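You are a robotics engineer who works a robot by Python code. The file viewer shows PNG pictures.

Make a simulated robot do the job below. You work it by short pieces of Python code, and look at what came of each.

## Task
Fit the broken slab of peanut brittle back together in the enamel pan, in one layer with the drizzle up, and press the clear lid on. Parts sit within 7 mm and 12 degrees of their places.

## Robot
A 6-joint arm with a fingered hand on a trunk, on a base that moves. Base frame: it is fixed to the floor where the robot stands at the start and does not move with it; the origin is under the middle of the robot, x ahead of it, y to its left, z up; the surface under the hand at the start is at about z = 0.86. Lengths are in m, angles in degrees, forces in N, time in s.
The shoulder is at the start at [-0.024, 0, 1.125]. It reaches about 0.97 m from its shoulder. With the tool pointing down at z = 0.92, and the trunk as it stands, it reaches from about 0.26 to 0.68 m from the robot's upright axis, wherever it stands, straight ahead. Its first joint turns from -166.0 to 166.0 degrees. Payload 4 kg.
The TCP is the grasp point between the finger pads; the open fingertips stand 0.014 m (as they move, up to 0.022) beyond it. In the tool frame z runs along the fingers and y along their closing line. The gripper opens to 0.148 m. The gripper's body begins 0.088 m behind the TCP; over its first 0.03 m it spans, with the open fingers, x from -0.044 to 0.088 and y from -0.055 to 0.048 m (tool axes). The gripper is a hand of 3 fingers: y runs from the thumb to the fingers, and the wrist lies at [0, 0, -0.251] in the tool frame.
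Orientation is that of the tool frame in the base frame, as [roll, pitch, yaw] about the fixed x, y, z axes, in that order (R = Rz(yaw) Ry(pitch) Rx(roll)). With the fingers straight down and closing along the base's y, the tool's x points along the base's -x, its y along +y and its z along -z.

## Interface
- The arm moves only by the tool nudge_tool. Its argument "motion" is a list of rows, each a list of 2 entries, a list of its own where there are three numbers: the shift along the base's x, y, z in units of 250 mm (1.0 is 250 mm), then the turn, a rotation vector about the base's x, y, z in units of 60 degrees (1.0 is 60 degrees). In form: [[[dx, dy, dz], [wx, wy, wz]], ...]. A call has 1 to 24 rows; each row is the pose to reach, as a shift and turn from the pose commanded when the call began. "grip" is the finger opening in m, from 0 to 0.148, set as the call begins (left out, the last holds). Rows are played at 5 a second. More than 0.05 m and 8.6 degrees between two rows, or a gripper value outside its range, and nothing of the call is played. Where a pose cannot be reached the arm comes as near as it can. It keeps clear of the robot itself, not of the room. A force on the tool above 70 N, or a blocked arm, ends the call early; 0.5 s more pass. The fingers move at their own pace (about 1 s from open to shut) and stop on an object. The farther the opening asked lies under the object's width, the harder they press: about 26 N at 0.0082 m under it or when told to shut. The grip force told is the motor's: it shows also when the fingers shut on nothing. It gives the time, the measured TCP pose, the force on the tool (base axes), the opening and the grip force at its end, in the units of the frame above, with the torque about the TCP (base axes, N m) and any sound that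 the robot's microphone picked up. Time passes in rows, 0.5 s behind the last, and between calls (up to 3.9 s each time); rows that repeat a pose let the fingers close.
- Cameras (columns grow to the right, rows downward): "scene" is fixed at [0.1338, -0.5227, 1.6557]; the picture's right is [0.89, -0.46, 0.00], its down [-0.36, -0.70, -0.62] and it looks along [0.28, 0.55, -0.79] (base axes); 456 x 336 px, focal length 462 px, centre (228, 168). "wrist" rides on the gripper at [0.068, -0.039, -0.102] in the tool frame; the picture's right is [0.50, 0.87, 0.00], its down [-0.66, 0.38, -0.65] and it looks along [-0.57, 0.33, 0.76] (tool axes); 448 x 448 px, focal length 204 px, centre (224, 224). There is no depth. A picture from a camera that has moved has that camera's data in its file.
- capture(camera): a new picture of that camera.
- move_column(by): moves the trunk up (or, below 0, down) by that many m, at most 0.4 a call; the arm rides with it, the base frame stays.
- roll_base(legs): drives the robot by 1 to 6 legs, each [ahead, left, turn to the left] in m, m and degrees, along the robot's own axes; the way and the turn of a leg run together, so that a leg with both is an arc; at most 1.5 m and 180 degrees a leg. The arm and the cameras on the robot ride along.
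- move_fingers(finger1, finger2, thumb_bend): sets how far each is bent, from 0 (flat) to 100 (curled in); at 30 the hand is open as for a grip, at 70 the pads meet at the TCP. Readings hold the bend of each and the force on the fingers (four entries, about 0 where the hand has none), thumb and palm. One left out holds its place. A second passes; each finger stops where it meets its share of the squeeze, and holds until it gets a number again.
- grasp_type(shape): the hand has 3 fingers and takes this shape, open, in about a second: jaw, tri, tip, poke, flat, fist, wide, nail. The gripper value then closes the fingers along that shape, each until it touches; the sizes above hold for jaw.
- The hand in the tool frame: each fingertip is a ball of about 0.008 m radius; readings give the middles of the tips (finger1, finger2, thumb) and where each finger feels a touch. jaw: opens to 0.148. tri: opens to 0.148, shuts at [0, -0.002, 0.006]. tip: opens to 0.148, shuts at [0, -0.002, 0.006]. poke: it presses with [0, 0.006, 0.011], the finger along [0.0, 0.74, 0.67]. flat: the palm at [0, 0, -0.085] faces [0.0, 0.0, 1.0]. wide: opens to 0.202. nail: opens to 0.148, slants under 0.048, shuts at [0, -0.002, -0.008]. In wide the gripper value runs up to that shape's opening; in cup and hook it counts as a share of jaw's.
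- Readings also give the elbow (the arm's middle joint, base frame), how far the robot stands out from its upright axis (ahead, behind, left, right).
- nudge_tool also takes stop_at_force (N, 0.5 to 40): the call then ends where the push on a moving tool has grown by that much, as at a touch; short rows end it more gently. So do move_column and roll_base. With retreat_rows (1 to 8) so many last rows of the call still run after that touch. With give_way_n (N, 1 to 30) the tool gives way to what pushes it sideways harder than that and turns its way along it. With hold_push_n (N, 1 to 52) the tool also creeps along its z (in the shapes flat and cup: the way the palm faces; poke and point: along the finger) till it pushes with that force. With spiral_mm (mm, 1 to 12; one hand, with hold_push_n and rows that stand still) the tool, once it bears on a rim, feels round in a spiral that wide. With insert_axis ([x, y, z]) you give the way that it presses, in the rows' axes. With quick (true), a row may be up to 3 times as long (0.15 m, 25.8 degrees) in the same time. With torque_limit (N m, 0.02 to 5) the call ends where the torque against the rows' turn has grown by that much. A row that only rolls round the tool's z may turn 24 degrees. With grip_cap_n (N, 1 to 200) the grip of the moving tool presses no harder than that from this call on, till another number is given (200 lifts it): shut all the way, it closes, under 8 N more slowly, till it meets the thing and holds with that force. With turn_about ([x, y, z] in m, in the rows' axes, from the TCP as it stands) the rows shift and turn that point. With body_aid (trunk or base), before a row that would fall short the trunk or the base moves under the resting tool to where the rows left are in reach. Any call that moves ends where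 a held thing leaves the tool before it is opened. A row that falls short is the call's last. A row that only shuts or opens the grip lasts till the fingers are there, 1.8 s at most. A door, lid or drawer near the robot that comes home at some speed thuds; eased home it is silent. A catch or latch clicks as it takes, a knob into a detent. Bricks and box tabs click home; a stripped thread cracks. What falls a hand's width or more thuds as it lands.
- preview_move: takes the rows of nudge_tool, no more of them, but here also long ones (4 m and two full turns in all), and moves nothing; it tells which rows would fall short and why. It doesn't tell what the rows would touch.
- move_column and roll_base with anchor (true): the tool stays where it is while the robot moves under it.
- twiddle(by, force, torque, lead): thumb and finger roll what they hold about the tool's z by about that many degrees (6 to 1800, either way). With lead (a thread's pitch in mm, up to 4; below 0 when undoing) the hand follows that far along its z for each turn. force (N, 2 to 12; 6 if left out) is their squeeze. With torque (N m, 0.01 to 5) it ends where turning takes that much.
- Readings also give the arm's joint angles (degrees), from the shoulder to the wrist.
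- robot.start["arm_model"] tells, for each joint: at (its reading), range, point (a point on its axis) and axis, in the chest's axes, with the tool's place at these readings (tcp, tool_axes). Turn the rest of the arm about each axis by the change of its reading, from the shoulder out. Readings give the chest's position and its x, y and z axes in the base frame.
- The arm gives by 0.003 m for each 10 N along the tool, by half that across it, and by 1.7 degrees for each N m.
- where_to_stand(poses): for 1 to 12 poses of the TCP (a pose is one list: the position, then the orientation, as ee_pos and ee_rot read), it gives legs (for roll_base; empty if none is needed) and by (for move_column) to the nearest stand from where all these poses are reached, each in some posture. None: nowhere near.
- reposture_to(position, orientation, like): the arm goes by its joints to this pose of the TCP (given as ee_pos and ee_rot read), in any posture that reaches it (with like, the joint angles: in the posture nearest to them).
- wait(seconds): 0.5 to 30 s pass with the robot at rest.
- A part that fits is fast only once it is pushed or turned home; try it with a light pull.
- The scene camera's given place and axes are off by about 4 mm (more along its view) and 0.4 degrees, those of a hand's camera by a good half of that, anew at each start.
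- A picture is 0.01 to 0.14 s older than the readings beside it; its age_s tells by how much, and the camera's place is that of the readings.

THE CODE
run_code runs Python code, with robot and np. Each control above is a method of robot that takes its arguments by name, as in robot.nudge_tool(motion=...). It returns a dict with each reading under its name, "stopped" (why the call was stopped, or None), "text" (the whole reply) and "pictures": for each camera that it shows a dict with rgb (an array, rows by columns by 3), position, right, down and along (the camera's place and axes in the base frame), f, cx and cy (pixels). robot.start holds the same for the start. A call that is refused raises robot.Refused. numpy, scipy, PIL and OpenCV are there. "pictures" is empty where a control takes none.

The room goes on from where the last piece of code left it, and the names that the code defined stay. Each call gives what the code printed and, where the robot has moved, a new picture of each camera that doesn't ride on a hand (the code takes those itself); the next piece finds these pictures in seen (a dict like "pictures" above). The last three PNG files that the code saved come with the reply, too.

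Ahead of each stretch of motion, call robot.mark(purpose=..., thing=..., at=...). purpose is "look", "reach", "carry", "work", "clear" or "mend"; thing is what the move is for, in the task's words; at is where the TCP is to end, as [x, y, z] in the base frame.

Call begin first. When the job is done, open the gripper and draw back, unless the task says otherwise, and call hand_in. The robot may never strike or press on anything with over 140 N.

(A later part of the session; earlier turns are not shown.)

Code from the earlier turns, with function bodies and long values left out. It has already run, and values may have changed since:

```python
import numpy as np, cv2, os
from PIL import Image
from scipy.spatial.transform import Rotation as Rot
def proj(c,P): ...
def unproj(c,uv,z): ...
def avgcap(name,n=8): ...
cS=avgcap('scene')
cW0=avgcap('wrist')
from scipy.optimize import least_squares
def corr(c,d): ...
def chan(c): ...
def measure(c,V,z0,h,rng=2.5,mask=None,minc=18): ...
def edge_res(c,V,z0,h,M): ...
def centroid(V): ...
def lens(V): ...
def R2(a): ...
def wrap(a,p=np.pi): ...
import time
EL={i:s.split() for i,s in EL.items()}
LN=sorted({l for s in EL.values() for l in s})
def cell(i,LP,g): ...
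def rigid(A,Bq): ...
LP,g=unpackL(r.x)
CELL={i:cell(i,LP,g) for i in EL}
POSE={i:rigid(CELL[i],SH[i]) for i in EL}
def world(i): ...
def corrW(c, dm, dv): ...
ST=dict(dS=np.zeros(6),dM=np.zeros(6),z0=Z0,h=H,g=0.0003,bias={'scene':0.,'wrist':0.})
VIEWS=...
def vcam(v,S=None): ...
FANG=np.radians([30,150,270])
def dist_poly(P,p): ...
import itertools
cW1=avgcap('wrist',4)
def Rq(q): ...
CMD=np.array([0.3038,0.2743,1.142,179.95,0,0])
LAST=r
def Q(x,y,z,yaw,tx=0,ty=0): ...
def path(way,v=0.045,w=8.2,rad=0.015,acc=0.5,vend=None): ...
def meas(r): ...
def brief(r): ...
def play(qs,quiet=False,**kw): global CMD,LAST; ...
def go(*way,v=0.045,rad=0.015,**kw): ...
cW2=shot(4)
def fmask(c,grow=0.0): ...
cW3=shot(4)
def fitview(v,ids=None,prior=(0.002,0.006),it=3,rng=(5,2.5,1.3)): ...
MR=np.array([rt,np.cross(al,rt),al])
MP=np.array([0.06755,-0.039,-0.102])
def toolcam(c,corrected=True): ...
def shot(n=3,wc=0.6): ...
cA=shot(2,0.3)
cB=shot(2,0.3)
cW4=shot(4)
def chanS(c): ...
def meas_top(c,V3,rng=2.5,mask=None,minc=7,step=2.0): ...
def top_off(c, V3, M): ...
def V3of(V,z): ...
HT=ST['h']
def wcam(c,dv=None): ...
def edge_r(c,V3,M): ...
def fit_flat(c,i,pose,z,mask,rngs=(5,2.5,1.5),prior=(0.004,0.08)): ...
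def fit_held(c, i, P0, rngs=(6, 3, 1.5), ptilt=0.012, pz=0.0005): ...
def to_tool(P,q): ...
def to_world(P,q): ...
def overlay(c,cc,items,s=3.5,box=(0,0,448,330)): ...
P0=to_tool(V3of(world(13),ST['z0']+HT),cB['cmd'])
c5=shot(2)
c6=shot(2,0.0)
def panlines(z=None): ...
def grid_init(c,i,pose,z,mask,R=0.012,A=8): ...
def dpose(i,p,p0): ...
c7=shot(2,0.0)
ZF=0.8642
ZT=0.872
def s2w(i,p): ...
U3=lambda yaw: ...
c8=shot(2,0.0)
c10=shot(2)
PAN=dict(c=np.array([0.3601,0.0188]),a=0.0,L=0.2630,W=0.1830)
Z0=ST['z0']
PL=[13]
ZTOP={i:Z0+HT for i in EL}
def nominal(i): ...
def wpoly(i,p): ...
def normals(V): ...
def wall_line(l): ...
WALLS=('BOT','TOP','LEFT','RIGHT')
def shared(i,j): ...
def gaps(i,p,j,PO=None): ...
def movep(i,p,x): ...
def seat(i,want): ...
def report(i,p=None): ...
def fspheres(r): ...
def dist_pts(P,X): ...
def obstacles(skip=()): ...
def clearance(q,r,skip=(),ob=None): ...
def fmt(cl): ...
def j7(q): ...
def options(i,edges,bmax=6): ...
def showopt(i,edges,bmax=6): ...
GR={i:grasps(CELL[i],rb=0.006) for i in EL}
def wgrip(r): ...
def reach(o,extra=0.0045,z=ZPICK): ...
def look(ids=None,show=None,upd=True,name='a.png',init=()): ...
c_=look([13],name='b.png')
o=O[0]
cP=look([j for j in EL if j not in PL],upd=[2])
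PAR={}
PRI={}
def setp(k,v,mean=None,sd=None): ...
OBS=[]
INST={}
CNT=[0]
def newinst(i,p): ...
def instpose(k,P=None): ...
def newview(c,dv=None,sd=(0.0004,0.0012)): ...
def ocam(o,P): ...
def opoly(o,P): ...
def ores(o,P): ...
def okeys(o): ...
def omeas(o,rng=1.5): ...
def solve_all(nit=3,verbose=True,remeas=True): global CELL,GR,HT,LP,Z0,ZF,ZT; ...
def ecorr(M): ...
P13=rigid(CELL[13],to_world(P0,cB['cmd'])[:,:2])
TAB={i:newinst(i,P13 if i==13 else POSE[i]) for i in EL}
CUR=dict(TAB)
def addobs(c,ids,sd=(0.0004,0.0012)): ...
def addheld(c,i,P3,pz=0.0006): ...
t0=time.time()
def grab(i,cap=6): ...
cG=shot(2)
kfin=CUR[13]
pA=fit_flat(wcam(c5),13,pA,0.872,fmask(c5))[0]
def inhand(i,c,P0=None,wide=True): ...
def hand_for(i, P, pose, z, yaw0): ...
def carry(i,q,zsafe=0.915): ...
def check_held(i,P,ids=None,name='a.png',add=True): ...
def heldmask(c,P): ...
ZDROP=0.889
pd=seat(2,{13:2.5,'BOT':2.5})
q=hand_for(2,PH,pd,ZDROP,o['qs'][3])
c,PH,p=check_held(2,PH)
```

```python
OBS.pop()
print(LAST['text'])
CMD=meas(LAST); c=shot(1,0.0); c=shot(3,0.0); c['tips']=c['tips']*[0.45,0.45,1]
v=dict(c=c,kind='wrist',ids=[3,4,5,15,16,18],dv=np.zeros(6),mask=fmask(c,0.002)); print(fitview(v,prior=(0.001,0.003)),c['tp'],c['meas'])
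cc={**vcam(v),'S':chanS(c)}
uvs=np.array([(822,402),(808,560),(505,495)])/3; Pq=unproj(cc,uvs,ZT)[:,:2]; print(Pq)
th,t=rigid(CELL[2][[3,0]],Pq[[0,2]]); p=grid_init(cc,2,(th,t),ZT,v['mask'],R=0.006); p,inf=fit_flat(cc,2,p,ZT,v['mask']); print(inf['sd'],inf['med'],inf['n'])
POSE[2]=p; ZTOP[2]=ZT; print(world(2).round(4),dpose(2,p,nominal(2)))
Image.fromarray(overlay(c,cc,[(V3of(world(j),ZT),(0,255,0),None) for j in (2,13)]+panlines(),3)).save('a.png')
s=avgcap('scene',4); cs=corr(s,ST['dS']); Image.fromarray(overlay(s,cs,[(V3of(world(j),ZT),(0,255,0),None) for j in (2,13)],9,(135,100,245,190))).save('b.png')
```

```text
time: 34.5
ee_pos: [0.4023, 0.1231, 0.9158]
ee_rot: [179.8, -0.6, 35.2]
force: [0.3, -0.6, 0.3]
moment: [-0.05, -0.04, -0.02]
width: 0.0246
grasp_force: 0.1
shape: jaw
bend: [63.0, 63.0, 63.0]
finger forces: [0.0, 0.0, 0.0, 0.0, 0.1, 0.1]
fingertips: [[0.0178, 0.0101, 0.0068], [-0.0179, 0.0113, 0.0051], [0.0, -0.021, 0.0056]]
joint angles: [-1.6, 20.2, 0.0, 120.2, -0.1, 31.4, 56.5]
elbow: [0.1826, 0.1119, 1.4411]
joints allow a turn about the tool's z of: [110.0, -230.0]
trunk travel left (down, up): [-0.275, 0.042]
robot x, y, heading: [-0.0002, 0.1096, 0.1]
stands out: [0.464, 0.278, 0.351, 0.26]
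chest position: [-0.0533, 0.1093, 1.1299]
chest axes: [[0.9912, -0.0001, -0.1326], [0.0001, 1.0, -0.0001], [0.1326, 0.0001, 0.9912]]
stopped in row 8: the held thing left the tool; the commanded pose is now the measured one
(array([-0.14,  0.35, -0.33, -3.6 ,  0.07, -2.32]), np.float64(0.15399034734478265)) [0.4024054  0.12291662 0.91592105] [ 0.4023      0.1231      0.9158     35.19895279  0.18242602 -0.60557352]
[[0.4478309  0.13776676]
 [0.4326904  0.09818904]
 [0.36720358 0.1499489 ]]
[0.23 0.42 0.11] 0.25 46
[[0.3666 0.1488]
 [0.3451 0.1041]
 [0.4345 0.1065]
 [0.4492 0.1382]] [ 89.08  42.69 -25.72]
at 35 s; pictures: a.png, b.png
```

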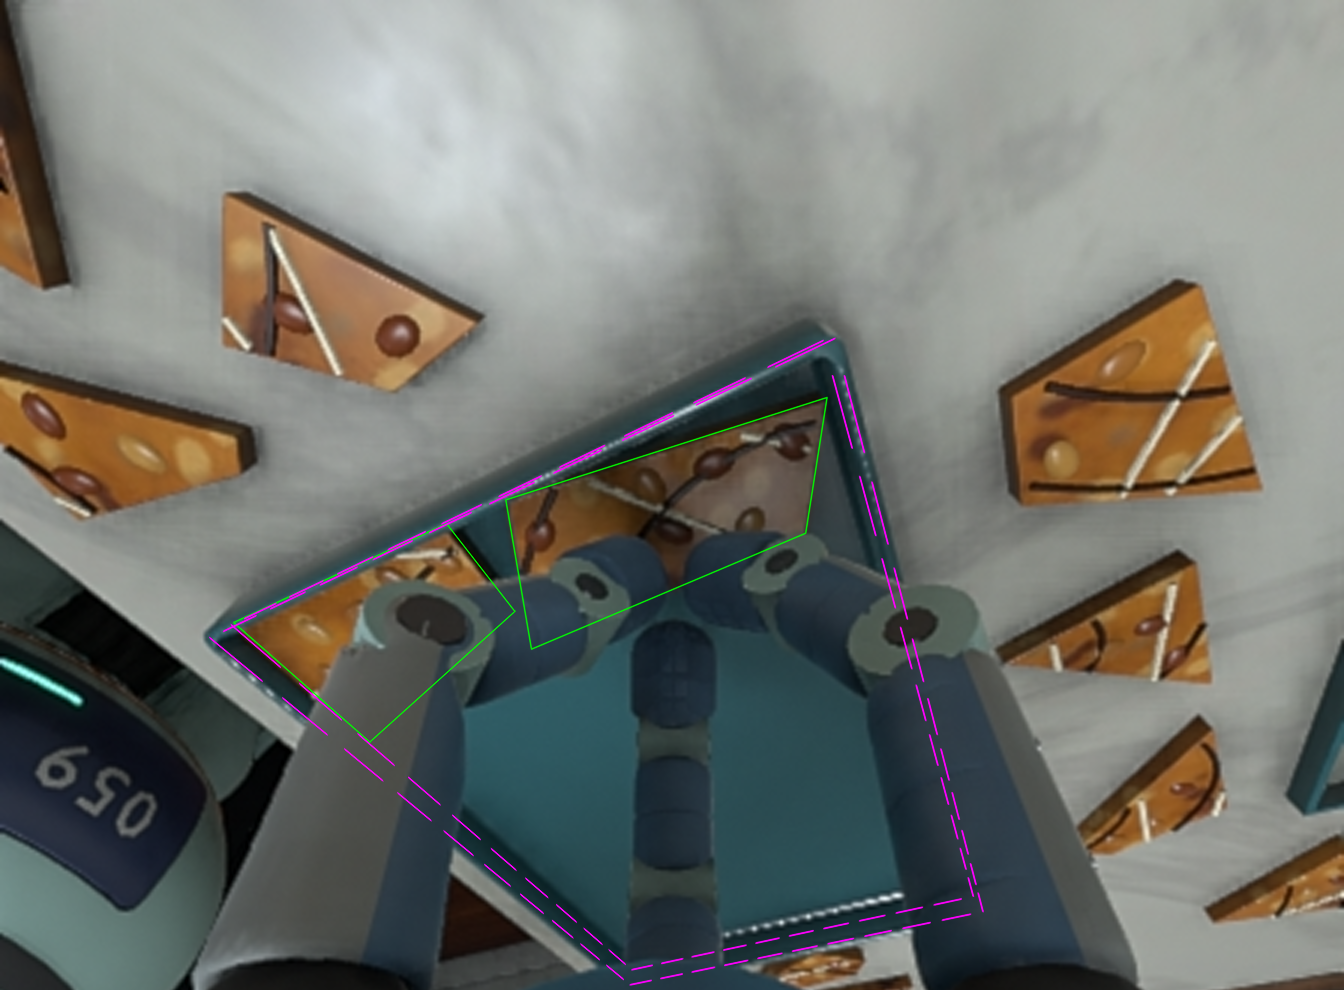

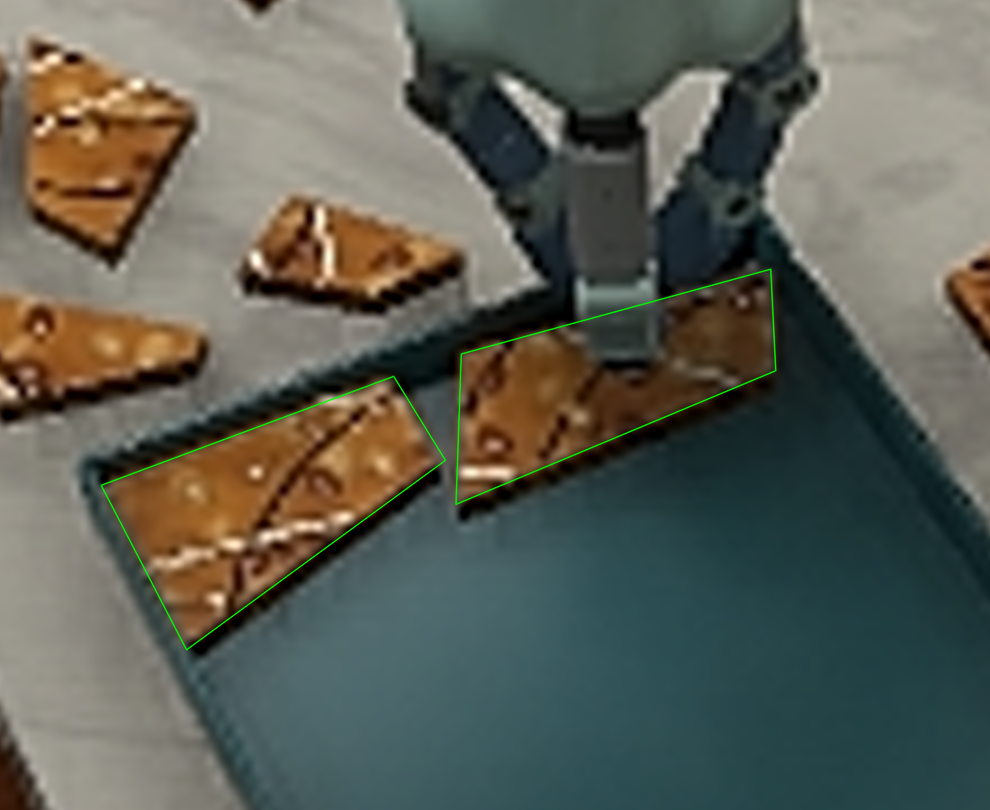

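```python
CMD=np.array([0.4023,0.1232,0.9157,35.1,0.05,-0.55]); LOG=[]
_brief=brief
def brief(r):
    _brief(r)
    if not r['stopped']: LOG.append(meas(r)-CMD)
def q_tip(k,P,r,yaw,tx=0,ty=0):
    q=Q(0,0,0,yaw,tx,ty); t=np.array([r*np.cos(FANG[k]),r*np.sin(FANG[k]),0.006]); q[:3]=np.array(P)-Rq(q).apply(t); return q
PL=[13,2]; rr_=0.040
for y in (0.1375,0.139):
  for x in (0.3535,0.3545,0.3555):
    q=q_tip(2,(x,y,0.8795),rr_,8); print(x,y,fmt(clearance(q,rr_)),[round(float(dist_poly(world(j),np.array([x,y])))*1e3,1) for j in (13,2)])
q=q_tip(2,(0.3545,0.1385,0.886),rr_,8)
robot.mark(purpose='mend',thing='brittle piece 2',at=list(q[:3]))
r=go(q+[0,0,0.015,0,0,0],q,grip=wgrip(rr_),v=0.02); print(r['fingertips'])
c=look([2,13,15,16,18,3],upd=False)
```

```text
0.3535 0.1375 [(14.9, 2), (27.3, 2), (0.5, 13)] [5.0, 6.9]
0.3545 0.1375 [(14.9, 2), (26.9, 2), (1.1, 13)] [6.0, 6.0]
0.3555 0.1375 [(15.0, 2), (26.4, 2), (0.6, 2)] [7.0, 5.1]
0.3535 0.139 [(13.5, 2), (26.1, 2), (0.5, 13)] [5.0, 7.6]
0.3545 0.139 [(13.5, 2), (25.6, 2), (1.1, 13)] [6.0, 6.7]
0.3555 0.139 [(13.6, 2), (25.1, 2), (0.9, 2)] [7.0, 5.8]
t 36.5 stop None cmd [0.3601, 0.0989, 0.892, 8.0, 0.0, 0.0] err [-0.4, -1.7, 0.0, 0.1, 0.1, -0.3] F [0.0, -0.4, -0.2] w 0.0634 gf 0.1 bend [53.0, 53.0, 52.0] ff [0.0, 0.1, 0.0, 0.0, 0.0, 0.0] j7 79.2
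[[0.0357, 0.0204, 0.006], [-0.0343, 0.0206, 0.0059], [-0.0007, -0.04, 0.006]]
  see 2 [-0.44 -0.26 -0.04] [0.13 0.08 0.08] 185 0.64 *
  see 13 [-2.57 -0.64  0.17] [0.26 0.32 0.16] 54 0.37 *
  see 15 [-0.65  0.2  -0.07] [0.19 0.07 0.07] 128 0.39 *
  see 18 [-0.96  0.18  0.1 ] [0.3  0.22 0.22] 58 0.44 *
at 36 s; pictures: scene, a.png
```

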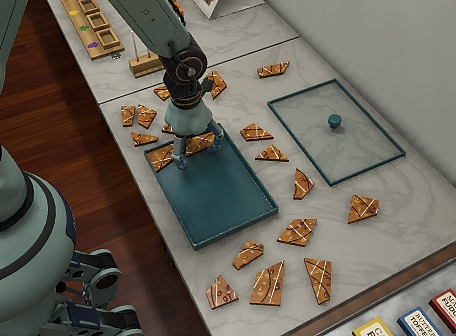

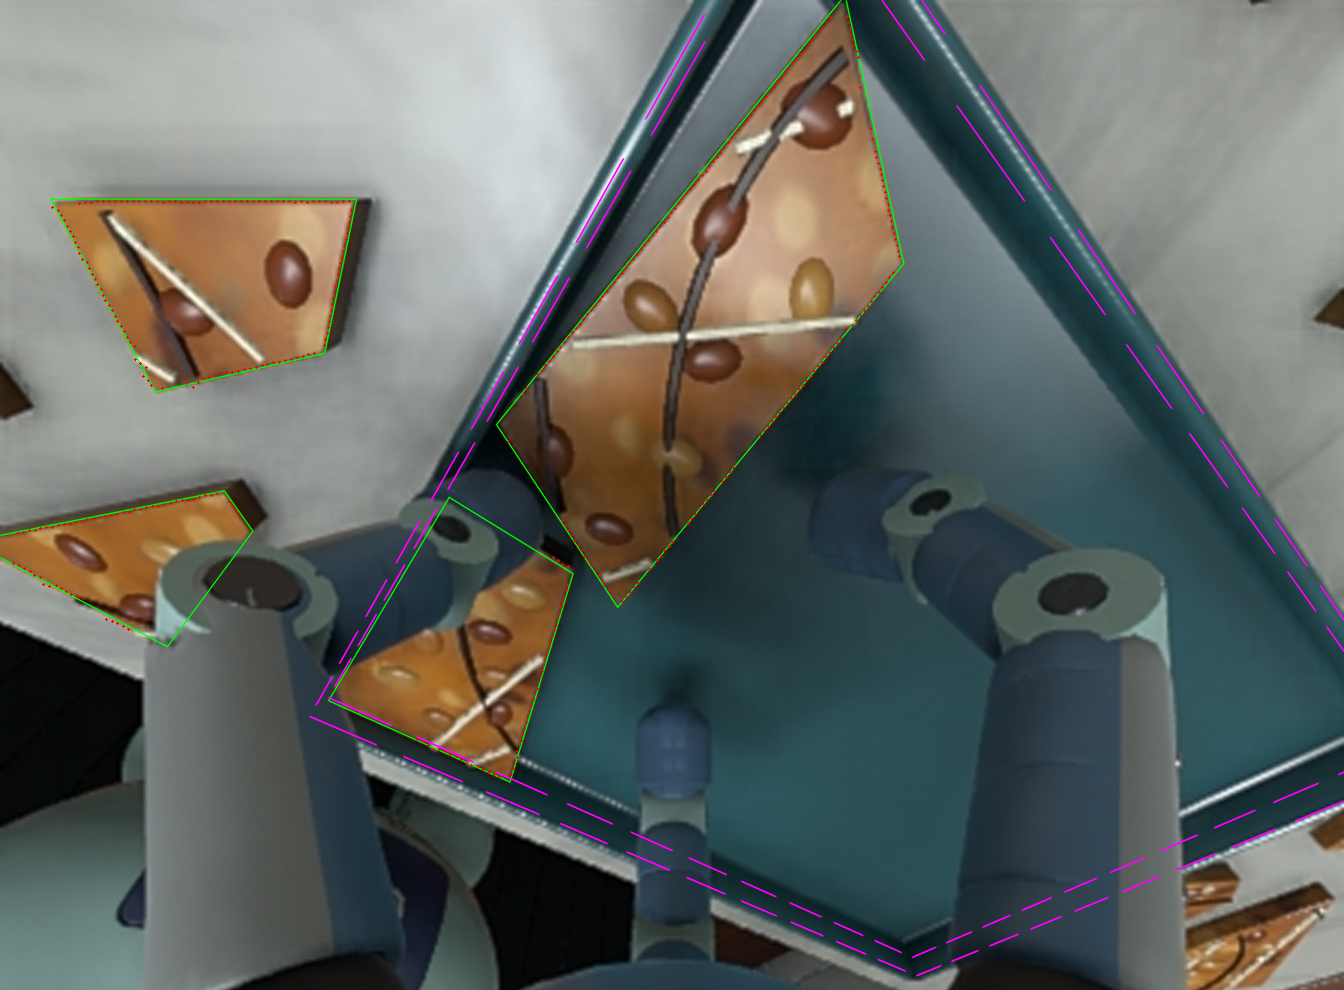

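```python
c11=c
CUR[2]=newinst(2,POSE[2]); CUR[13]=newinst(13,movep(13,POSE[13],[-0.002,-0.0005,0])); addobs(c11,[2,13,15,18],sd=(0.001,0.005)); solve_all(4); print((PAR[c11['key']]*1e3).round(1)); report(13); print(world(2).round(4))
def pcam(c): return corr(c,ST['dS']) if c['f']>300 else corrW(c,ST['dM'],PAR[c['key']] if 'key' in c else np.zeros(6))
def box_sil(cc,x,shape,side):
    # x: cx,cy,a ; shape: L,W (rim centres), zc, rho, ob
    L_,W_,zc,rho,ob=shape; n=R2(x[2])@np.array([(-1,0),(1,0),(0,1),(0,-1)][side],float); t=np.array([-n[1],n[0]]); hw,hl=(W_/2,L_/2) if side<2 else (L_/2,W_/2)
    cu=n@(cc['pos'][:2]-x[:2]); cz=cc['pos'][2]
    d=np.array([hw-cu,zc-cz]); d/=np.linalg.norm(d); p1=np.array([hw,zc])+rho*np.array([-d[1],d[0]]); p2=np.array([hw+ob,Z0])
    p=p1 if (p1[0]-cu)/(cz-p1[1])>(p2[0]-cu)/(cz-p2[1]) else p2
    return np.array([[*(x[:2]+n*p[0]+t*s*(hl-0.008)),p[1]] for s in(-1,1)]),n,p is p1
def box_meas(c,x,shape,rng=3,mask=None):
    cc=pcam(c); Rr=c['rgb'][...,0].astype(np.float32); out=[]
    if mask is None and c['f']<300: mask=fmask(c,0.001)
    for side in range(4):
        AB,n,top=box_sil(cc,x,shape,side)
        for s in np.linspace(0,1,60):
            P=AB[0]+(AB[1]-AB[0])*s
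            if (P-cc['pos'])@cc['R'][2]<0.03: continue
            a=proj(cc,P); t=proj(cc,P+(AB[1]-AB[0])*1e-3)-a; t/=np.linalg.norm(t); nn=np.array([t[1],-t[0]])
            if (proj(cc,P+np.r_[n,0]*1e-3)-a)@nn<0: nn=-nn
            if not(6<a[0]<Rr.shape[1]-6 and 6<a[1]<Rr.shape[0]-6) or (mask is not None and mask[int(a[1]),int(a[0])]): continue
            ds=np.arange(-rng-2,rng+2.01,0.1); Pq=(a+ds[:,None]*nn).astype(np.float32)-.5; pr=cv2.remap(Rr,Pq[None,:,0],Pq[None,:,1],cv2.INTER_CUBIC)[0]
            g=pr[10:]-pr[:-10]; dg=ds[5:-5]; j=np.argmax(np.where(np.abs(dg)<=rng,g,-1e9))
            if g[j]<15 or abs(dg[j])>rng-0.2: continue
            w=np.clip(g[max(j-8,0):j+9]-0.5*g[j],0,None); out.append((side,*(a+nn*(w*dg[max(j-8,0):j+9]).sum()/w.sum())))
    return np.array(out).reshape(-1,3)
def box_res(c,x,shape,M):
    cc=pcam(c); r=[]
    for side in range(4):
        m=M[M[:,0]==side]
        if not len(m): continue
        AB,n,top=box_sil(cc,x,shape,side); N_=np.cross(AB[0]-cc['pos'],AB[1]-cc['pos'])@cc['R'].T
        r.append((N_[0]*(m[:,1]-cc['cx'])+N_[1]*(m[:,2]-cc['cy'])+N_[2]*cc['f'])/np.hypot(N_[0],N_[1])*(1 if top else 0.5))
    return np.concatenate(r) if r else np.zeros(0)
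px_=np.array([0.3601,0.0188,0.]); PSH=np.array([0.2665,0.1863,0.8787,0.002,0.001]); old=[cS,cW0,cW1,cW2,cW3,cA,cW4,c5]
for it in range(2):
    Ms=[box_meas(k,px_,PSH,3 if it==0 else 1.5) for k in old]
    r_=least_squares(lambda y:np.concatenate([box_res(k,px_+y[:3]*1e-3,PSH+y[3:]*1e-3,M) for k,M in zip(old,Ms)]+[y*0.05]),np.zeros(8),loss='cauchy',f_scale=0.3); px_=px_+r_.x[:3]*1e-3; PSH=PSH+r_.x[3:]*1e-3
print(px_.round(5),PSH.round(5),np.median(np.abs(r_.fun)))
def fit_pan(cs,x0=None,shape=None,rng=3):
    x=(px_ if x0 is None else x0).copy(); shape=PSH if shape is None else shape
    for it in range(2):
        Ms=[box_meas(k,x,shape,rng if it==0 else 1.5) for k in cs]
        r_=least_squares(lambda y:np.concatenate([box_res(k,x+y*[1e-3,1e-3,5e-3],shape,M) for k,M in zip(cs,Ms)]+[y*0.2]),np.zeros(3),loss='cauchy',f_scale=0.3); x=x+r_.x*[1e-3,1e-3,5e-3]
    return x,[int(sum((M[:,0]==s).sum() for M in Ms)) for s in range(4)]
sN=avgcap('scene',4)
for nm,k in dict(cS=cS,cW4=cW4,c5=c5,c10=c10,c_=c_,c11=c11,sN=sN).items():
    x,n=fit_pan([k]); print(nm,((x-px_)*1e3).round(2),n)
```

```text
slab 262.6 181.0 g 0.45+-0.12 z0 0.8602 h 6.55 zf 0.8648 bt [-0.39 -0.04] dM [-0.1  1.2 -2.7 -3.9 -0.3 -3.2] med 0.40 maxshape 0.38
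[ 0.1  0.  -0.3  0.1 -3.3  0.5]
 piece 13 off nominal [-0.68  0.45 -0.36] gaps {'LEFT': [0.5, -0.0], 'BOT': [0.9, 0.5], 2: [-68.0, -32.6]}
[[0.3668 0.1486]
 [0.3451 0.1035]
 [0.4344 0.106 ]
 [0.4493 0.138 ]]
[ 0.35956  0.01913 -0.0039 ] [ 2.7139e-01  1.9138e-01  8.7870e-01 -8.1000e-04 -1.3800e-03] 0.15162323178298906
cS [0.24 0.26 3.19] [60, 54, 60, 60]
cW4 [-0.92 -0.06  0.39] [14, 0, 30, 14]
c5 [ 1.69  0.03 -0.57] [20, 0, 25, 6]
c10 [ 1.04 -0.08 -1.31] [17, 0, 35, 3]
c_ [ 1.7  -0.07 -0.43] [19, 0, 34, 12]
c11 [-0.13 -0.08  0.98] [30, 33, 26, 6]
sN [0.17 0.74 3.93] [60, 58, 41, 60]
at 36 s; pictures: none, as the robot has not moved
```

```python
CMD[5]=-0.22; CMD[1]-=0.0002; CMD[2]-=0.0002; LOG.clear()
PAN.update(c=np.array([0.3598,0.0190]),a=-0.001,L=0.2632,W=0.1832)
tp=[(0.3543,0.1383,0.882),(0.3545,0.1383,0.8795),(0.3556,0.138,0.878),(0.3572,0.1368,0.8768),(0.3578,0.133,0.876),(0.3583,0.127,0.8755),(0.3594,0.120,0.8752),(0.3612,0.112,0.8752),(0.363,0.105,0.8752),(0.3642,0.101,0.8752)]
qs=[q_tip(2,P,0.040,8) for P in tp]
for q in qs: print(fmt(clearance(q,0.040,skip=[2])))
robot.mark(purpose='mend',thing='brittle piece 2',at=list(qs[-1][:3]))
r=play(qs)
c=shot(2); cc=wcam(c); p0_=POSE[2]; v3=world(2)[3]; a=np.radians(22); p0_=(p0_[0]+a,R2(a)@(p0_[1]-v3)+v3+[0.002,0])
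p=grid_init(cc,2,p0_,ZT,fmask(c),R=0.014,A=24); p,inf=fit_flat(cc,2,p,ZT,fmask(c)); print(inf['sd'],inf['n'],inf['med']); POSE[2]=p; CUR[2]=None; print(world(2).round(4),dpose(2,p,nominal(2)))
Image.fromarray(overlay(c,cc,[(V3of(world(j),ZT),(0,255,0),None) for j in (2,13)]+panlines(),3)).save('a.png')
```

```text
[(35.8, 'TOP'), (28.4, 13), (3.2, 'LEFT')]
[(34.6, 'TOP'), (27.9, 13), (1.4, 13)]
[(33.1, 'TOP'), (28.2, 13), (1.1, 13)]
[(31.2, 'TOP'), (29.6, 13), (1.7, 13)]
[(30.3, 'TOP'), (33.3, 13), (1.8, 13)]
[(29.7, 'TOP'), (39.1, 13), (2.0, 13)]
[(28.5, 'TOP'), (45.7, 'BOT'), (2.9, 13)]
[(26.8, 'TOP'), (47.4, 'BOT'), (6.0, 13)]
[(25.1, 'TOP'), (49.2, 'BOT'), (11.2, 13)]
[(24.0, 'TOP'), (50.4, 'BOT'), (14.6, 13)]
t 38.7 stop None cmd [0.3698, 0.0614, 0.8812, 8.0, 0.0, 0.0] err [-0.4, 0.0, 0.1, 0.2, 0.4, 0.2] F [-1.5, -0.1, -0.1] w 0.0607 gf 0.1 bend [53.0, 53.0, 54.0] ff [0.0, 0.0, 0.1, 0.1, 0.5, 0.1] j7 71.4
    touch: [-, -, [0.0073, -0.0377, 0.0088]]
[0.14 0.13 0.08] 119 0.46
[[0.3716 0.1127]
 [0.3713 0.0627]
 [0.4509 0.103 ]
 [0.4507 0.1384]] [101.8   21.22  -0.33]
at 39 s; pictures: scene, a.png
```

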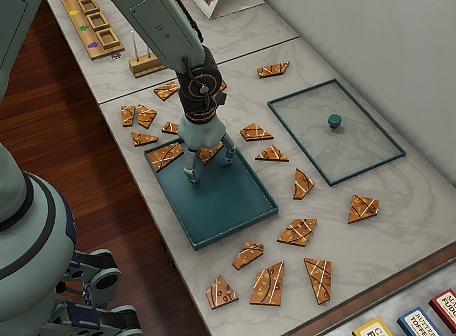

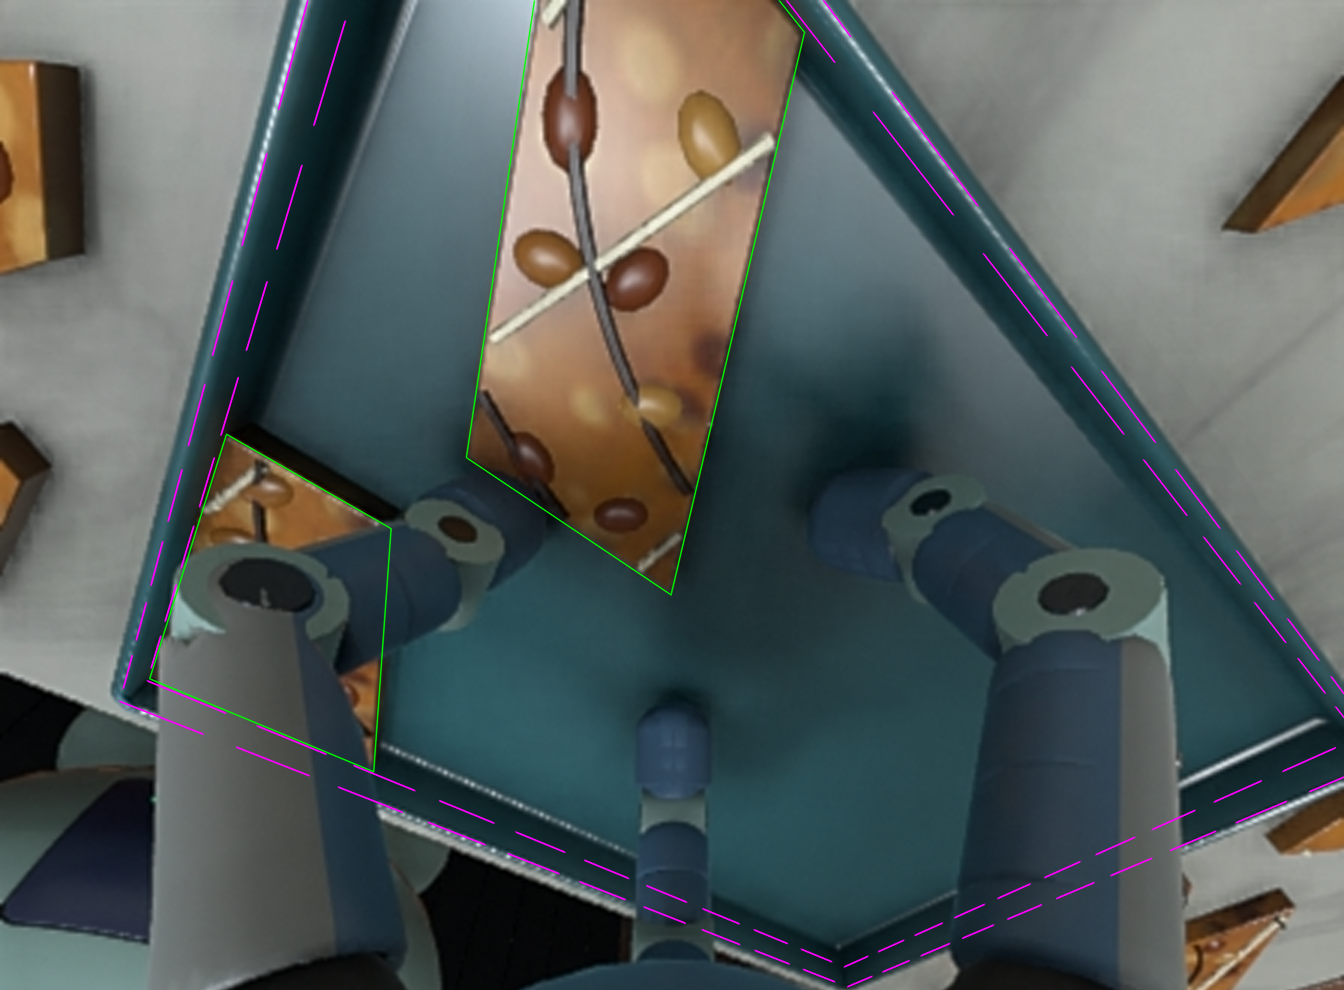

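```python
O=showopt(2,'L M BOT',7)
```

```text
0 ['L', 'BOT', 'M'] b33 r29.9 mg20 com-0 yaw -15->-15 pick [(13.3, 'TOP'), (19.6, 13), (1.9, 'LEFT')] place [(38.6, 'BOT'), (-4.3, 'BOT'), (2.6, 13)]
1 ['M', 'L', 'BOT'] b33 r29.9 mg20 com-0 yaw 105->105 pick [(-3.8, 'LEFT'), (13.3, 'TOP'), (19.8, 13)] place [(2.6, 13), (38.6, 'BOT'), (-4.3, 'BOT')]
2 ['BOT', 'M', 'L'] b33 r29.9 mg20 com-0 yaw 225->225 pick [(19.6, 13), (-3.8, 'LEFT'), (18.7, 'TOP')] place [(-4.3, 'BOT'), (2.6, 13), (38.6, 'BOT')]
3 ['L', 'BOT', 'M'] b30 r29.8 mg23 com-1 yaw -12->-12 pick [(12.2, 'TOP'), (22.3, 13), (2.3, 'LEFT')] place [(39.1, 'BOT'), (-4.4, 'BOT'), (2.6, 13)]
4 ['M', 'L', 'BOT'] b30 r29.8 mg23 com-1 yaw 108->108 pick [(-3.4, 'LEFT'), (12.2, 'TOP'), (22.4, 13)] place [(2.6, 13), (39.1, 'BOT'), (-4.4, 'BOT')]
5 ['BOT', 'M', 'L'] b30 r29.8 mg23 com-1 yaw 228->228 pick [(22.3, 13), (-3.4, 'LEFT'), (17.8, 'TOP')] place [(-4.4, 'BOT'), (2.6, 13), (39.1, 'BOT')]
6 ['L', 'BOT', 'M'] b27 r29.8 mg24 com-2 yaw -9->-9 pick [(11.1, 'TOP'), (25.0, 13), (2.8, 'LEFT')] place [(39.7, 'BOT'), (-4.4, 'BOT'), (2.6, 13)]
7 ['M', 'L', 'BOT'] b27 r29.8 mg24 com-2 yaw 111->111 pick [(-3.0, 'LEFT'), (11.1, 'TOP'), (24.9, 13)] place [(2.6, 13), (39.7, 'BOT'), (-4.4, 'BOT')]
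8 ['BOT', 'M', 'L'] b27 r29.8 mg24 com-2 yaw 231->231 pick [(25.0, 13), (-3.0, 'LEFT'), (17.0, 'TOP')] place [(-4.4, 'BOT'), (2.6, 13), (39.7, 'BOT')]
9 ['L', 'BOT', 'M'] b27 r29.8 mg22 com-3 yaw -6->-6 pick [(10.1, 'TOP'), (27.6, 13), (3.4, 'LEFT')] place [(40.3, 'BOT'), (-4.4, 'BOT'), (2.6, 13)]
10 ['M', 'L', 'BOT'] b27 r29.8 mg22 com-3 yaw 114->114 pick [(-2.5, 'LEFT'), (10.1, 'TOP'), (27.5, 13)] place [(2.6, 13), (40.3, 'BOT'), (-4.4, 'BOT')]
11 ['BOT', 'M', 'L'] b27 r29.8 mg22 com-3 yaw 234->234 pick [(27.6, 13), (-2.5, 'LEFT'), (16.2, 'TOP')] place [(-4.4, 'BOT'), (2.6, 13), (40.3, 'BOT')]
12 ['L', 'BOT', 'M'] b30 r30.0 mg20 com-3 yaw -3->-3 pick [(9.1, 'TOP'), (30.1, 13), (4.0, 'LEFT')] place [(40.8, 13), (-4.5, 'BOT'), (2.6, 13)]
13 ['M', 'L', 'BOT'] b30 r30.0 mg20 com-3 yaw 117->117 pick [(-2.2, 'LEFT'), (9.1, 'TOP'), (30.1, 13)] place [(2.6, 13), (40.8, 13), (-4.5, 'BOT')]
14 ['BOT', 'M', 'L'] b30 r30.0 mg20 com-3 yaw 237->237 pick [(30.1, 13), (-2.2, 'LEFT'), (15.4, 'TOP')] place [(-4.5, 'BOT'), (2.6, 13), (40.8, 13)]
15 ['L', 'BOT', 'M'] b33 r30.2 mg17 com-4 yaw -0->-0 pick [(8.2, 'TOP'), (32.7, 13), (4.6, 'LEFT')] place [(40.6, 13), (-4.6, 'BOT'), (2.6, 13)]
16 ['M', 'L', 'BOT'] b33 r30.2 mg17 com-4 yaw 120->120 pick [(-1.8, 'LEFT'), (8.2, 'TOP'), (32.7, 13)] place [(2.6, 13), (40.6, 13), (-4.6, 'BOT')]
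17 ['BOT', 'M', 'L'] b33 r30.2 mg17 com-4 yaw 240->240 pick [(32.7, 13), (-1.8, 'LEFT'), (14.7, 'TOP')] place [(-4.6, 'BOT'), (2.6, 13), (40.6, 13)]
at 39 s; pictures: none, as the robot has not moved
```

```python
o=O[6]; q=o['qp'].copy(); q[2]=0.8802
robot.mark(purpose='mend',thing='brittle piece 2',at=list(q[:3]))
go(CMD+[-0.003,0,0.003,0,0,0],CMD+[-0.003,0,0.016,0,0,0],rad=0.003)
top=q.copy(); top[2]=0.898
r=play(path([top,q+[0,0,0.004,0,0,0]],v=0.025,rad=0.008)+[q+[0,0,0.001,0,0,0],q],grip=wgrip(o['g']['r']+0.0042)); print(r['fingertips'])
cP=look([2,13,15,18,3],upd=[2])
r=grab(2); cG=shot(2); PH,inf=inhand(2,cG)
r=play([CMD+[0,0,0.002,0,0,0],CMD+[-0.003,0,0.004,0,0,0]]); cG2=shot(2); PH2,inf=inhand(2,cG2,PH)
Image.fromarray(np.hstack([overlay(k,toolcam(k),[(P,(0,255,255),None)],4,(130,100,330,270)) for k,P in((cG,PH),(cG2,PH2))])).save('b.png')
```

```text
t 39.4 stop None cmd [0.3668, 0.0614, 0.8972, 8.0, 0.0, 0.0] err [0.0, -0.2, 0.7, 0.1, 0.3, 0.0] F [0.4, 0.3, 1.1] w 0.0638 gf 0.0 bend [53.0, 53.0, 52.0] ff [0.2, 0.0, 0.0, 0.0, 0.0, 0.0] j7 71.8
t 40.8 stop None cmd [0.3932, 0.0988, 0.8802, -9.3904, 0.0, 0.0] err [-0.0, 0.2, -0.6, 0.4, 0.1, 0.2] F [-0.7, 0.0, -0.2] w 0.0515 gf 0.1 bend [56.0, 56.0, 56.0] ff [0.0, 0.0, 0.0, 0.1, 0.0, 0.1] j7 96.5
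[[0.0293, 0.0182, 0.0062], [-0.0292, 0.0168, 0.0059], [0.0002, -0.0345, 0.0055]]
  see 2 [-0.95 -0.41 -0.57] [0.15 0.08 0.08] 140 0.62 *
  see 13 [ 0.09  0.03 -0.29] [0.32 0.2  0.15] 67 0.45 *
  see 15 [ 0.45 -0.14 -0.16] [0.33 0.14 0.18] 48 0.25 *
t 41.6 stop None cmd [0.3932, 0.0988, 0.8802, -9.3904, 0.0, 0.0] err [-0.3, 0.0, -0.6, 0.4, 0.1, 0.2] F [-0.1, -1.2, -0.8] w 0.0454 gf 5.3 bend [59.0, 59.0, 57.0] ff [4.8, 4.8, 0.1, 0.0, 4.3, 0.0] j7 96.4
    touch: [[0.0222, 0.0097, 0.0055], [-0.0189, 0.013, 0.0063], [0.0035, -0.0251, 0.0057]]
[[0.0259, 0.0152, 0.0051], [-0.0254, 0.0139, 0.0063], [0.0001, -0.0304, 0.0048]]
  in hand 2 [ 0.15 -1.21 -0.38 -0.09  0.5  -0.12] 126 0.41 z [8.8 8.6 8.1 8.2]
t 42.4 stop None cmd [0.3902, 0.0988, 0.8842, -9.3904, 0.0, 0.0] err [-0.3, -0.7, 0.7, 0.4, 0.1, 0.2] F [0.4, 0.5, 0.0] w 0.0448 gf 7.0 bend [58.0, 59.0, 58.0] ff [4.7, 4.8, 0.0, 0.1, 4.2, 0.0] j7 96.4
    touch: [[0.0221, 0.0102, 0.0062], [-0.0188, 0.0126, 0.0058], [0.0029, -0.0245, 0.0076]]
  in hand 2 [ 0.67 -0.06  0.08 -1.3  -0.92 -0.27] 118 0.67 z [8.3 7.1 8.9 9.7]
at 42 s; pictures: scene, a.png, b.png
```

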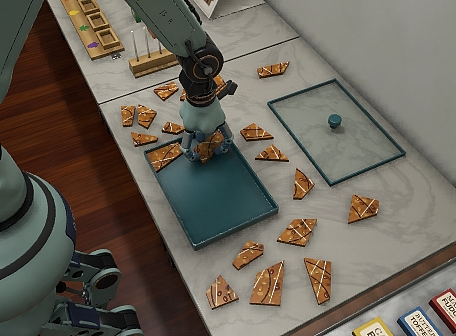

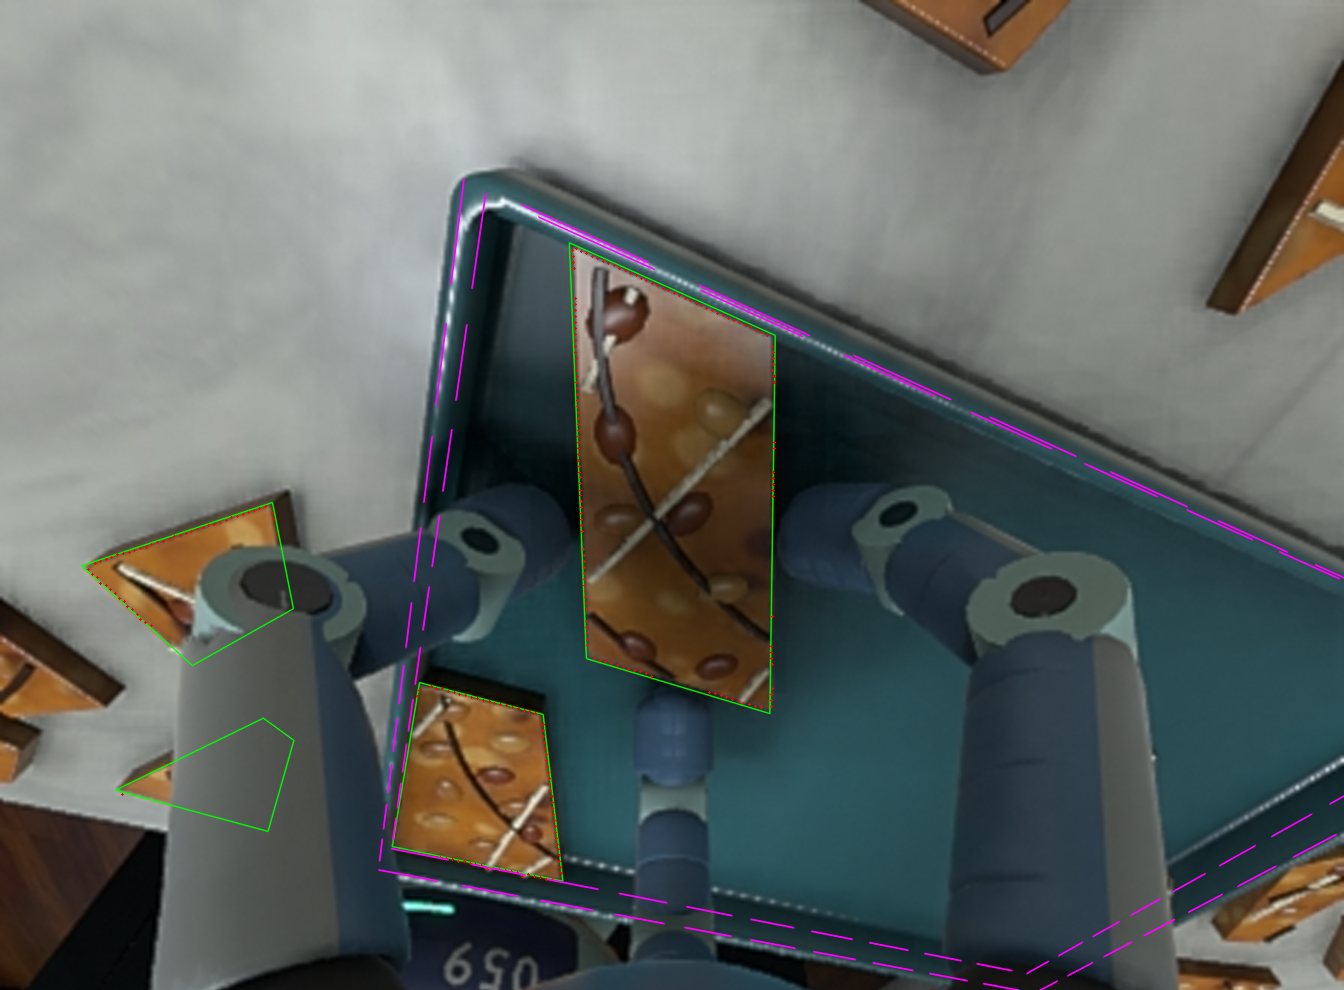

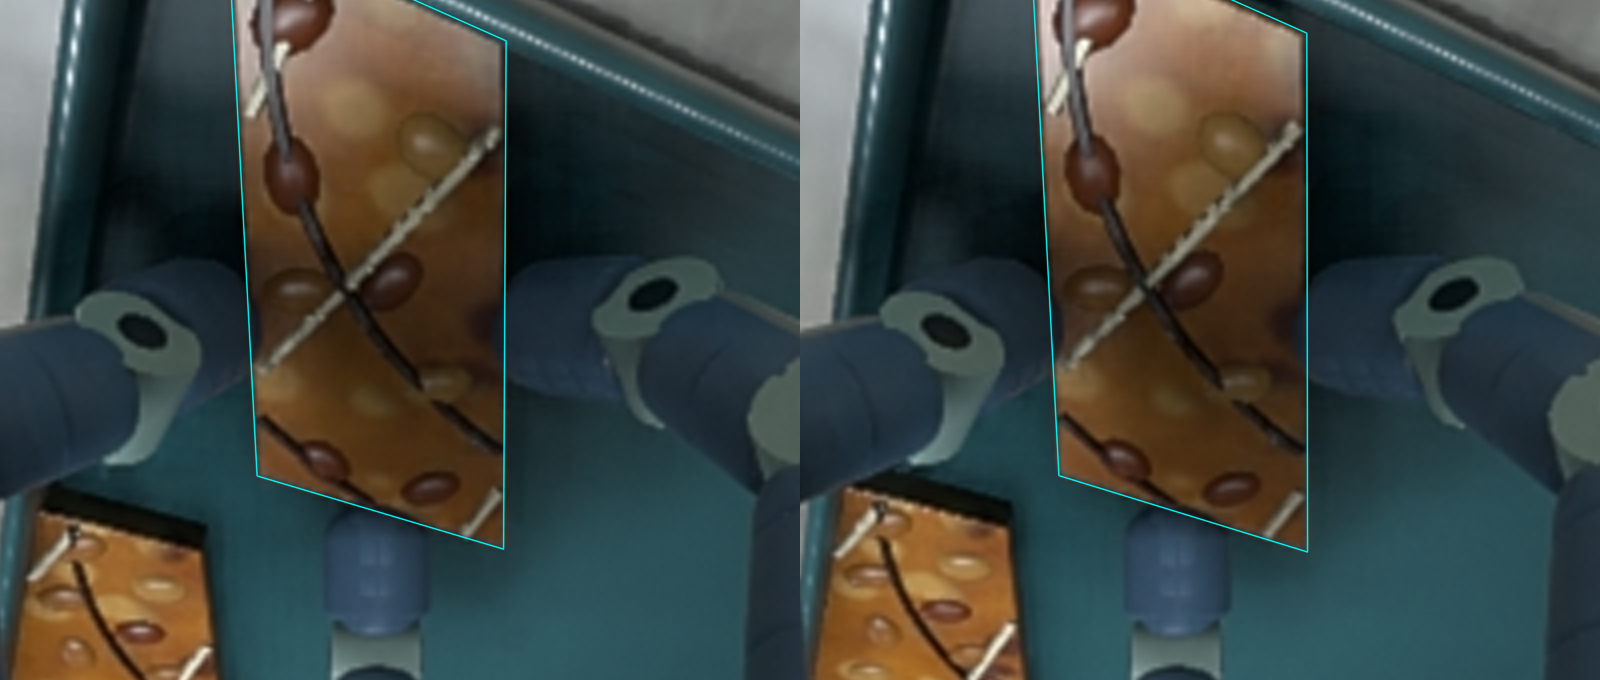

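```python
ZPUSH=0.8812; RV=0.008
def piece_clear(i,p):
    V=wpoly(i,p); pts=np.vstack([V+(np.roll(V,-1,0)-V)*s for s in np.linspace(0,1,12,endpoint=False)])
    return min(min(dist_pts(P,pts).min(),dist_pts(V,P).min()) for j,P,z in obstacles([i]) if j in PL or j in WALLS)
def plan_set(i,P,pf,yaw0,r,dirs,z=0.8802,mg=0.0015):
    ob=obstacles([i]); out=[]
    for a in dirs:
        u=np.array([np.cos(np.radians(a)),np.sin(np.radians(a))])
        for s in np.arange(0.004,0.07,0.001):
            p=movep(i,pf,[*(u*s),0]); q=hand_for(i,P,p,z,yaw0)
            if min(d for d,_ in clearance(q,r,ob=ob))>mg and piece_clear(i,p)>0.003: out.append((s,a,p,q)); break
    return sorted(out,key=lambda x:x[0])
def plan_outerV(i,p0,pf,e1,e2,yaw0,yr=40,back=0.0035,over=0.0012):
    V=wpoly(i,p0); N=normals(V); com=centroid(V); d=centroid(wpoly(i,pf))-com; u=d/np.linalg.norm(d); es=[EL[i].index(e1),EL[i].index(e2)]; ob=obstacles([i]); out=[]
    for yaw in yaw0+np.arange(-yr,yr+1,4):
        U=U3(yaw)
        for k1,k2 in itertools.permutations(range(3),2):
            k3=3-k1-k2
            if U[k3]@(N[es[0]]+N[es[1]])<0.8: continue
            for r in np.arange(0.014,0.046,0.002):
                c=np.linalg.solve(N[es],[N[e]@V[e]+RV-r*N[e]@U[k] for e,k in zip(es,(k1,k2))]); cp=[c+r*U[k]-RV*N[e] for e,k in zip(es,(k1,k2))]
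                mg=min(min((x-V[e])@np.array([-N[e][1],N[e][0]]),(V[(e+1)%len(V)]-x)@np.array([-N[e][1],N[e][0]])) for x,e in zip(cp,es))
                if mg<0.006: continue
                X=np.linalg.solve(np.array([[-N[e][1],N[e][0]] for e in es]),[np.array([-N[e][1],N[e][0]])@x for e,x in zip(es,cp)])
                miss=abs(np.cross(np.r_[X-com,0],np.r_[u,0])[2]); s=[np.cross(np.r_[x-com,0],np.r_[u,0])[2] for x in cp]; between=min(max(s),-min(s))
                if between<0.002: continue
                q0=Q(*(c-u*back),ZPUSH,yaw); q1=Q(*(c+d+u*over),ZPUSH,yaw)
                cost=miss*1e3+0.06*abs(yaw-yaw0)-0.4*min(between*1e3,12)
                out.append((cost,yaw,r,q0,q1,(k1,k2),miss,between,mg))
    out.sort(key=lambda x:x[0])
    for x in out:
        cl=min(min(dd for dd,_ in clearance(q,x[2],ob=ob)) for q in (x[3],x[4],(x[3]+x[4])/2))
        if cl>0.002: print('  outerV yaw %.0f r %.0f fingers %s miss %.1f between %.1f mg %.1f clear %.1f'%(x[1],x[2]*1e3,x[5],x[6]*1e3,x[7]*1e3,x[8]*1e3,cl*1e3),'len %.1f'%(np.linalg.norm(d)*1e3)); return dict(q0=x[3],q1=x[4],r=x[2],u=u)
pf=seat(2,{13:0,'BOT':0}); report(2,pf)
S_=plan_set(2,PH2,pf,CMD[3],0.0335,range(-45,-5,5)); print([(round(s*1e3),a) for s,a,_,_ in S_])
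s,a,pS,qS=[x for x in S_ if x[1]==-25][0]; print(qS)
PU=plan_outerV(2,pS,pf,'K','L',qS[3])
for t in np.linspace(0,1,6): print(fmt(clearance(CMD+(qS+[0,0,0.003,0,0,0]-CMD)*t,0.03,skip=[2])))
```

```text
piece 2 off nominal [-1.47  0.86 -0.18] gaps {'BOT': [0.1, -0.1], 13: [-0.1, 0.1]}
[(32, -20), (33, -25), (35, -30), (36, -15), (37, -35), (39, -40), (42, -45), (42, -10)]
[ 0.31979691  0.06368715  0.8802     -9.04926399  0.          0.        ]
  outerV yaw -21 r 36 fingers (2, 1) miss 0.3 between 21.4 mg 9.4 clear 16.1 len 33.0
[(19.5, 'TOP'), (24.8, 13), (9.5, 'LEFT')]
[(32.2, 'TOP'), (26.9, 13), (15.6, 'LEFT')]
[(45.5, 'TOP'), (29.1, 13), (11.2, 13)]
[(55.1, 13), (29.2, 'BOT'), (4.4, 13)]
[(57.3, 13), (16.5, 'BOT'), (6.3, 13)]
[(59.6, 13), (5.7, 'BOT'), (8.4, 13)]
at 42 s; pictures: none, as the robot has not moved
```

```python
def release_lift(r,dz=0.013):
    q=CMD.copy(); return play([q,q+[0,0,0.0005,0,0,0],q+[0,0,0.005,0,0,0],q+[0,0,dz,0,0,0]],grip=wgrip(r))
def push_rows(q0,q1,v=0.008):
    L=np.linalg.norm((q1-q0)[:3]); ss=[]; s=L
    for st in [0.0008,0.0012,0.002,0.004]+[v]*20:
        ss.append(s); s-=st
        if s<0.003: break
    if s>0.001: ss.append(s)
    return [q0+(q1-q0)*x/L for x in ss[::-1]]
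def outer_push(i,PU,lift=0.03):
    q0,q1=PU['q0'],PU['q1']; robot.mark(purpose='work',thing='brittle piece %d'%i,at=[float(x) for x in q1[:3]])
    top=q0.copy(); top[2]=max(CMD[2],0.893); b=np.r_[-PU['u'],0,0,0,0]
    qs=path([top,q0],v=0.03,rad=0.005)+push_rows(q0,q1)+[q1,q1+b*0.003+[0,0,0.001,0,0,0],q1+b*0.005+[0,0,0.010,0,0,0],q1+b*0.005+[0,0,lift,0,0,0]]
    return play(qs,grip=wgrip(PU['r']))
def placed(i,pf,name='a.png',ids=None):
    if i not in PL: PL.append(i)
    POSE[i]=pf; ZTOP[i]=ZT; CUR[i]=None
    c=look(ids,upd=False,init=[i],name=name); CUR[i]=newinst(i,POSE[i]); return c
robot.mark(purpose='carry',thing='brittle piece 2',at=list(qS[:3]))
r=play(path([qS+[0,0,0.004,0,0,0]],v=0.025)+[qS+[0,0,0.001,0,0,0],qS])
r=release_lift(0.0335)
POSE[2]=pS; c=look([2,13],upd=[2],name='b.png')
PU=plan_outerV(2,POSE[2],pf,'K','L',qS[3])
r=outer_push(2,PU); c=placed(2,pf); report(2)
```

```text
t 44.0 stop None cmd [0.3198, 0.0637, 0.8802, -9.0493, 0.0, 0.0] err [0.1, -1.0, 0.6, 0.1, 0.1, 0.2] F [-0.6, -1.2, 0.4] w 0.0437 gf 5.6 bend [58.0, 59.0, 58.0] ff [5.3, 3.5, 0.0, 0.0, 5.1, 0.0] j7 87.4
    touch: [[0.0225, 0.0096, 0.0059], [-0.0189, 0.013, 0.0061], [0.0036, -0.0249, 0.0073]]
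t 45.6 stop None cmd [0.3198, 0.0637, 0.8932, -9.0493, 0.0, 0.0] err [-0.3, -0.2, -0.3, 0.0, 0.1, 0.2] F [-0.7, 0.1, 0.3] w 0.0504 gf 0.0 bend [56.0, 56.0, 56.0] ff [0.0, 0.0, 0.1, 0.1, 0.0, 0.0] j7 87.9
  see 2 [0.81 0.27 0.85] [0.15 0.09 0.09] 139 0.62 *
  see 13 [-0.11 -0.46 -0.11] [0.17 0.08 0.08] 102 0.28 *
  outerV yaw -21 r 34 fingers (2, 1) miss 0.3 between 19.5 mg 7.7 clear 17.7 len 33.6
t 49.3 stop None cmd [0.3467, 0.058, 0.9112, -21.0493, 0.0, 0.0] err [-0.6, -1.0, 0.2, 0.1, -0.0, -0.3] F [0.2, -0.2, -0.6] w 0.0512 gf 0.1 bend [56.0, 56.0, 56.0] ff [0.0, 0.2, 0.1, 0.0, 0.0, 0.1] j7 100.2
  see 2 [ 0.51 -1.26  1.5 ] [0.49 0.53 0.36] 55 0.78 
  see 13 [-0.23  0.44 -0.1 ] [0.32 0.2  0.18] 52 0.71 *
  see 15 [-0.07  0.26  0.  ] [0.31 0.12 0.11] 76 0.34 *
  see 18 [ 0.97 -0.45  0.5 ] [0.83 0.52 0.41] 21 0.28 
 piece 2 off nominal [-0.97 -0.4   1.32] gaps {'BOT': [0.4, 1.5], 13: [-0.0, 2.3]}
at 49 s; pictures: scene, b.png, a.png
```

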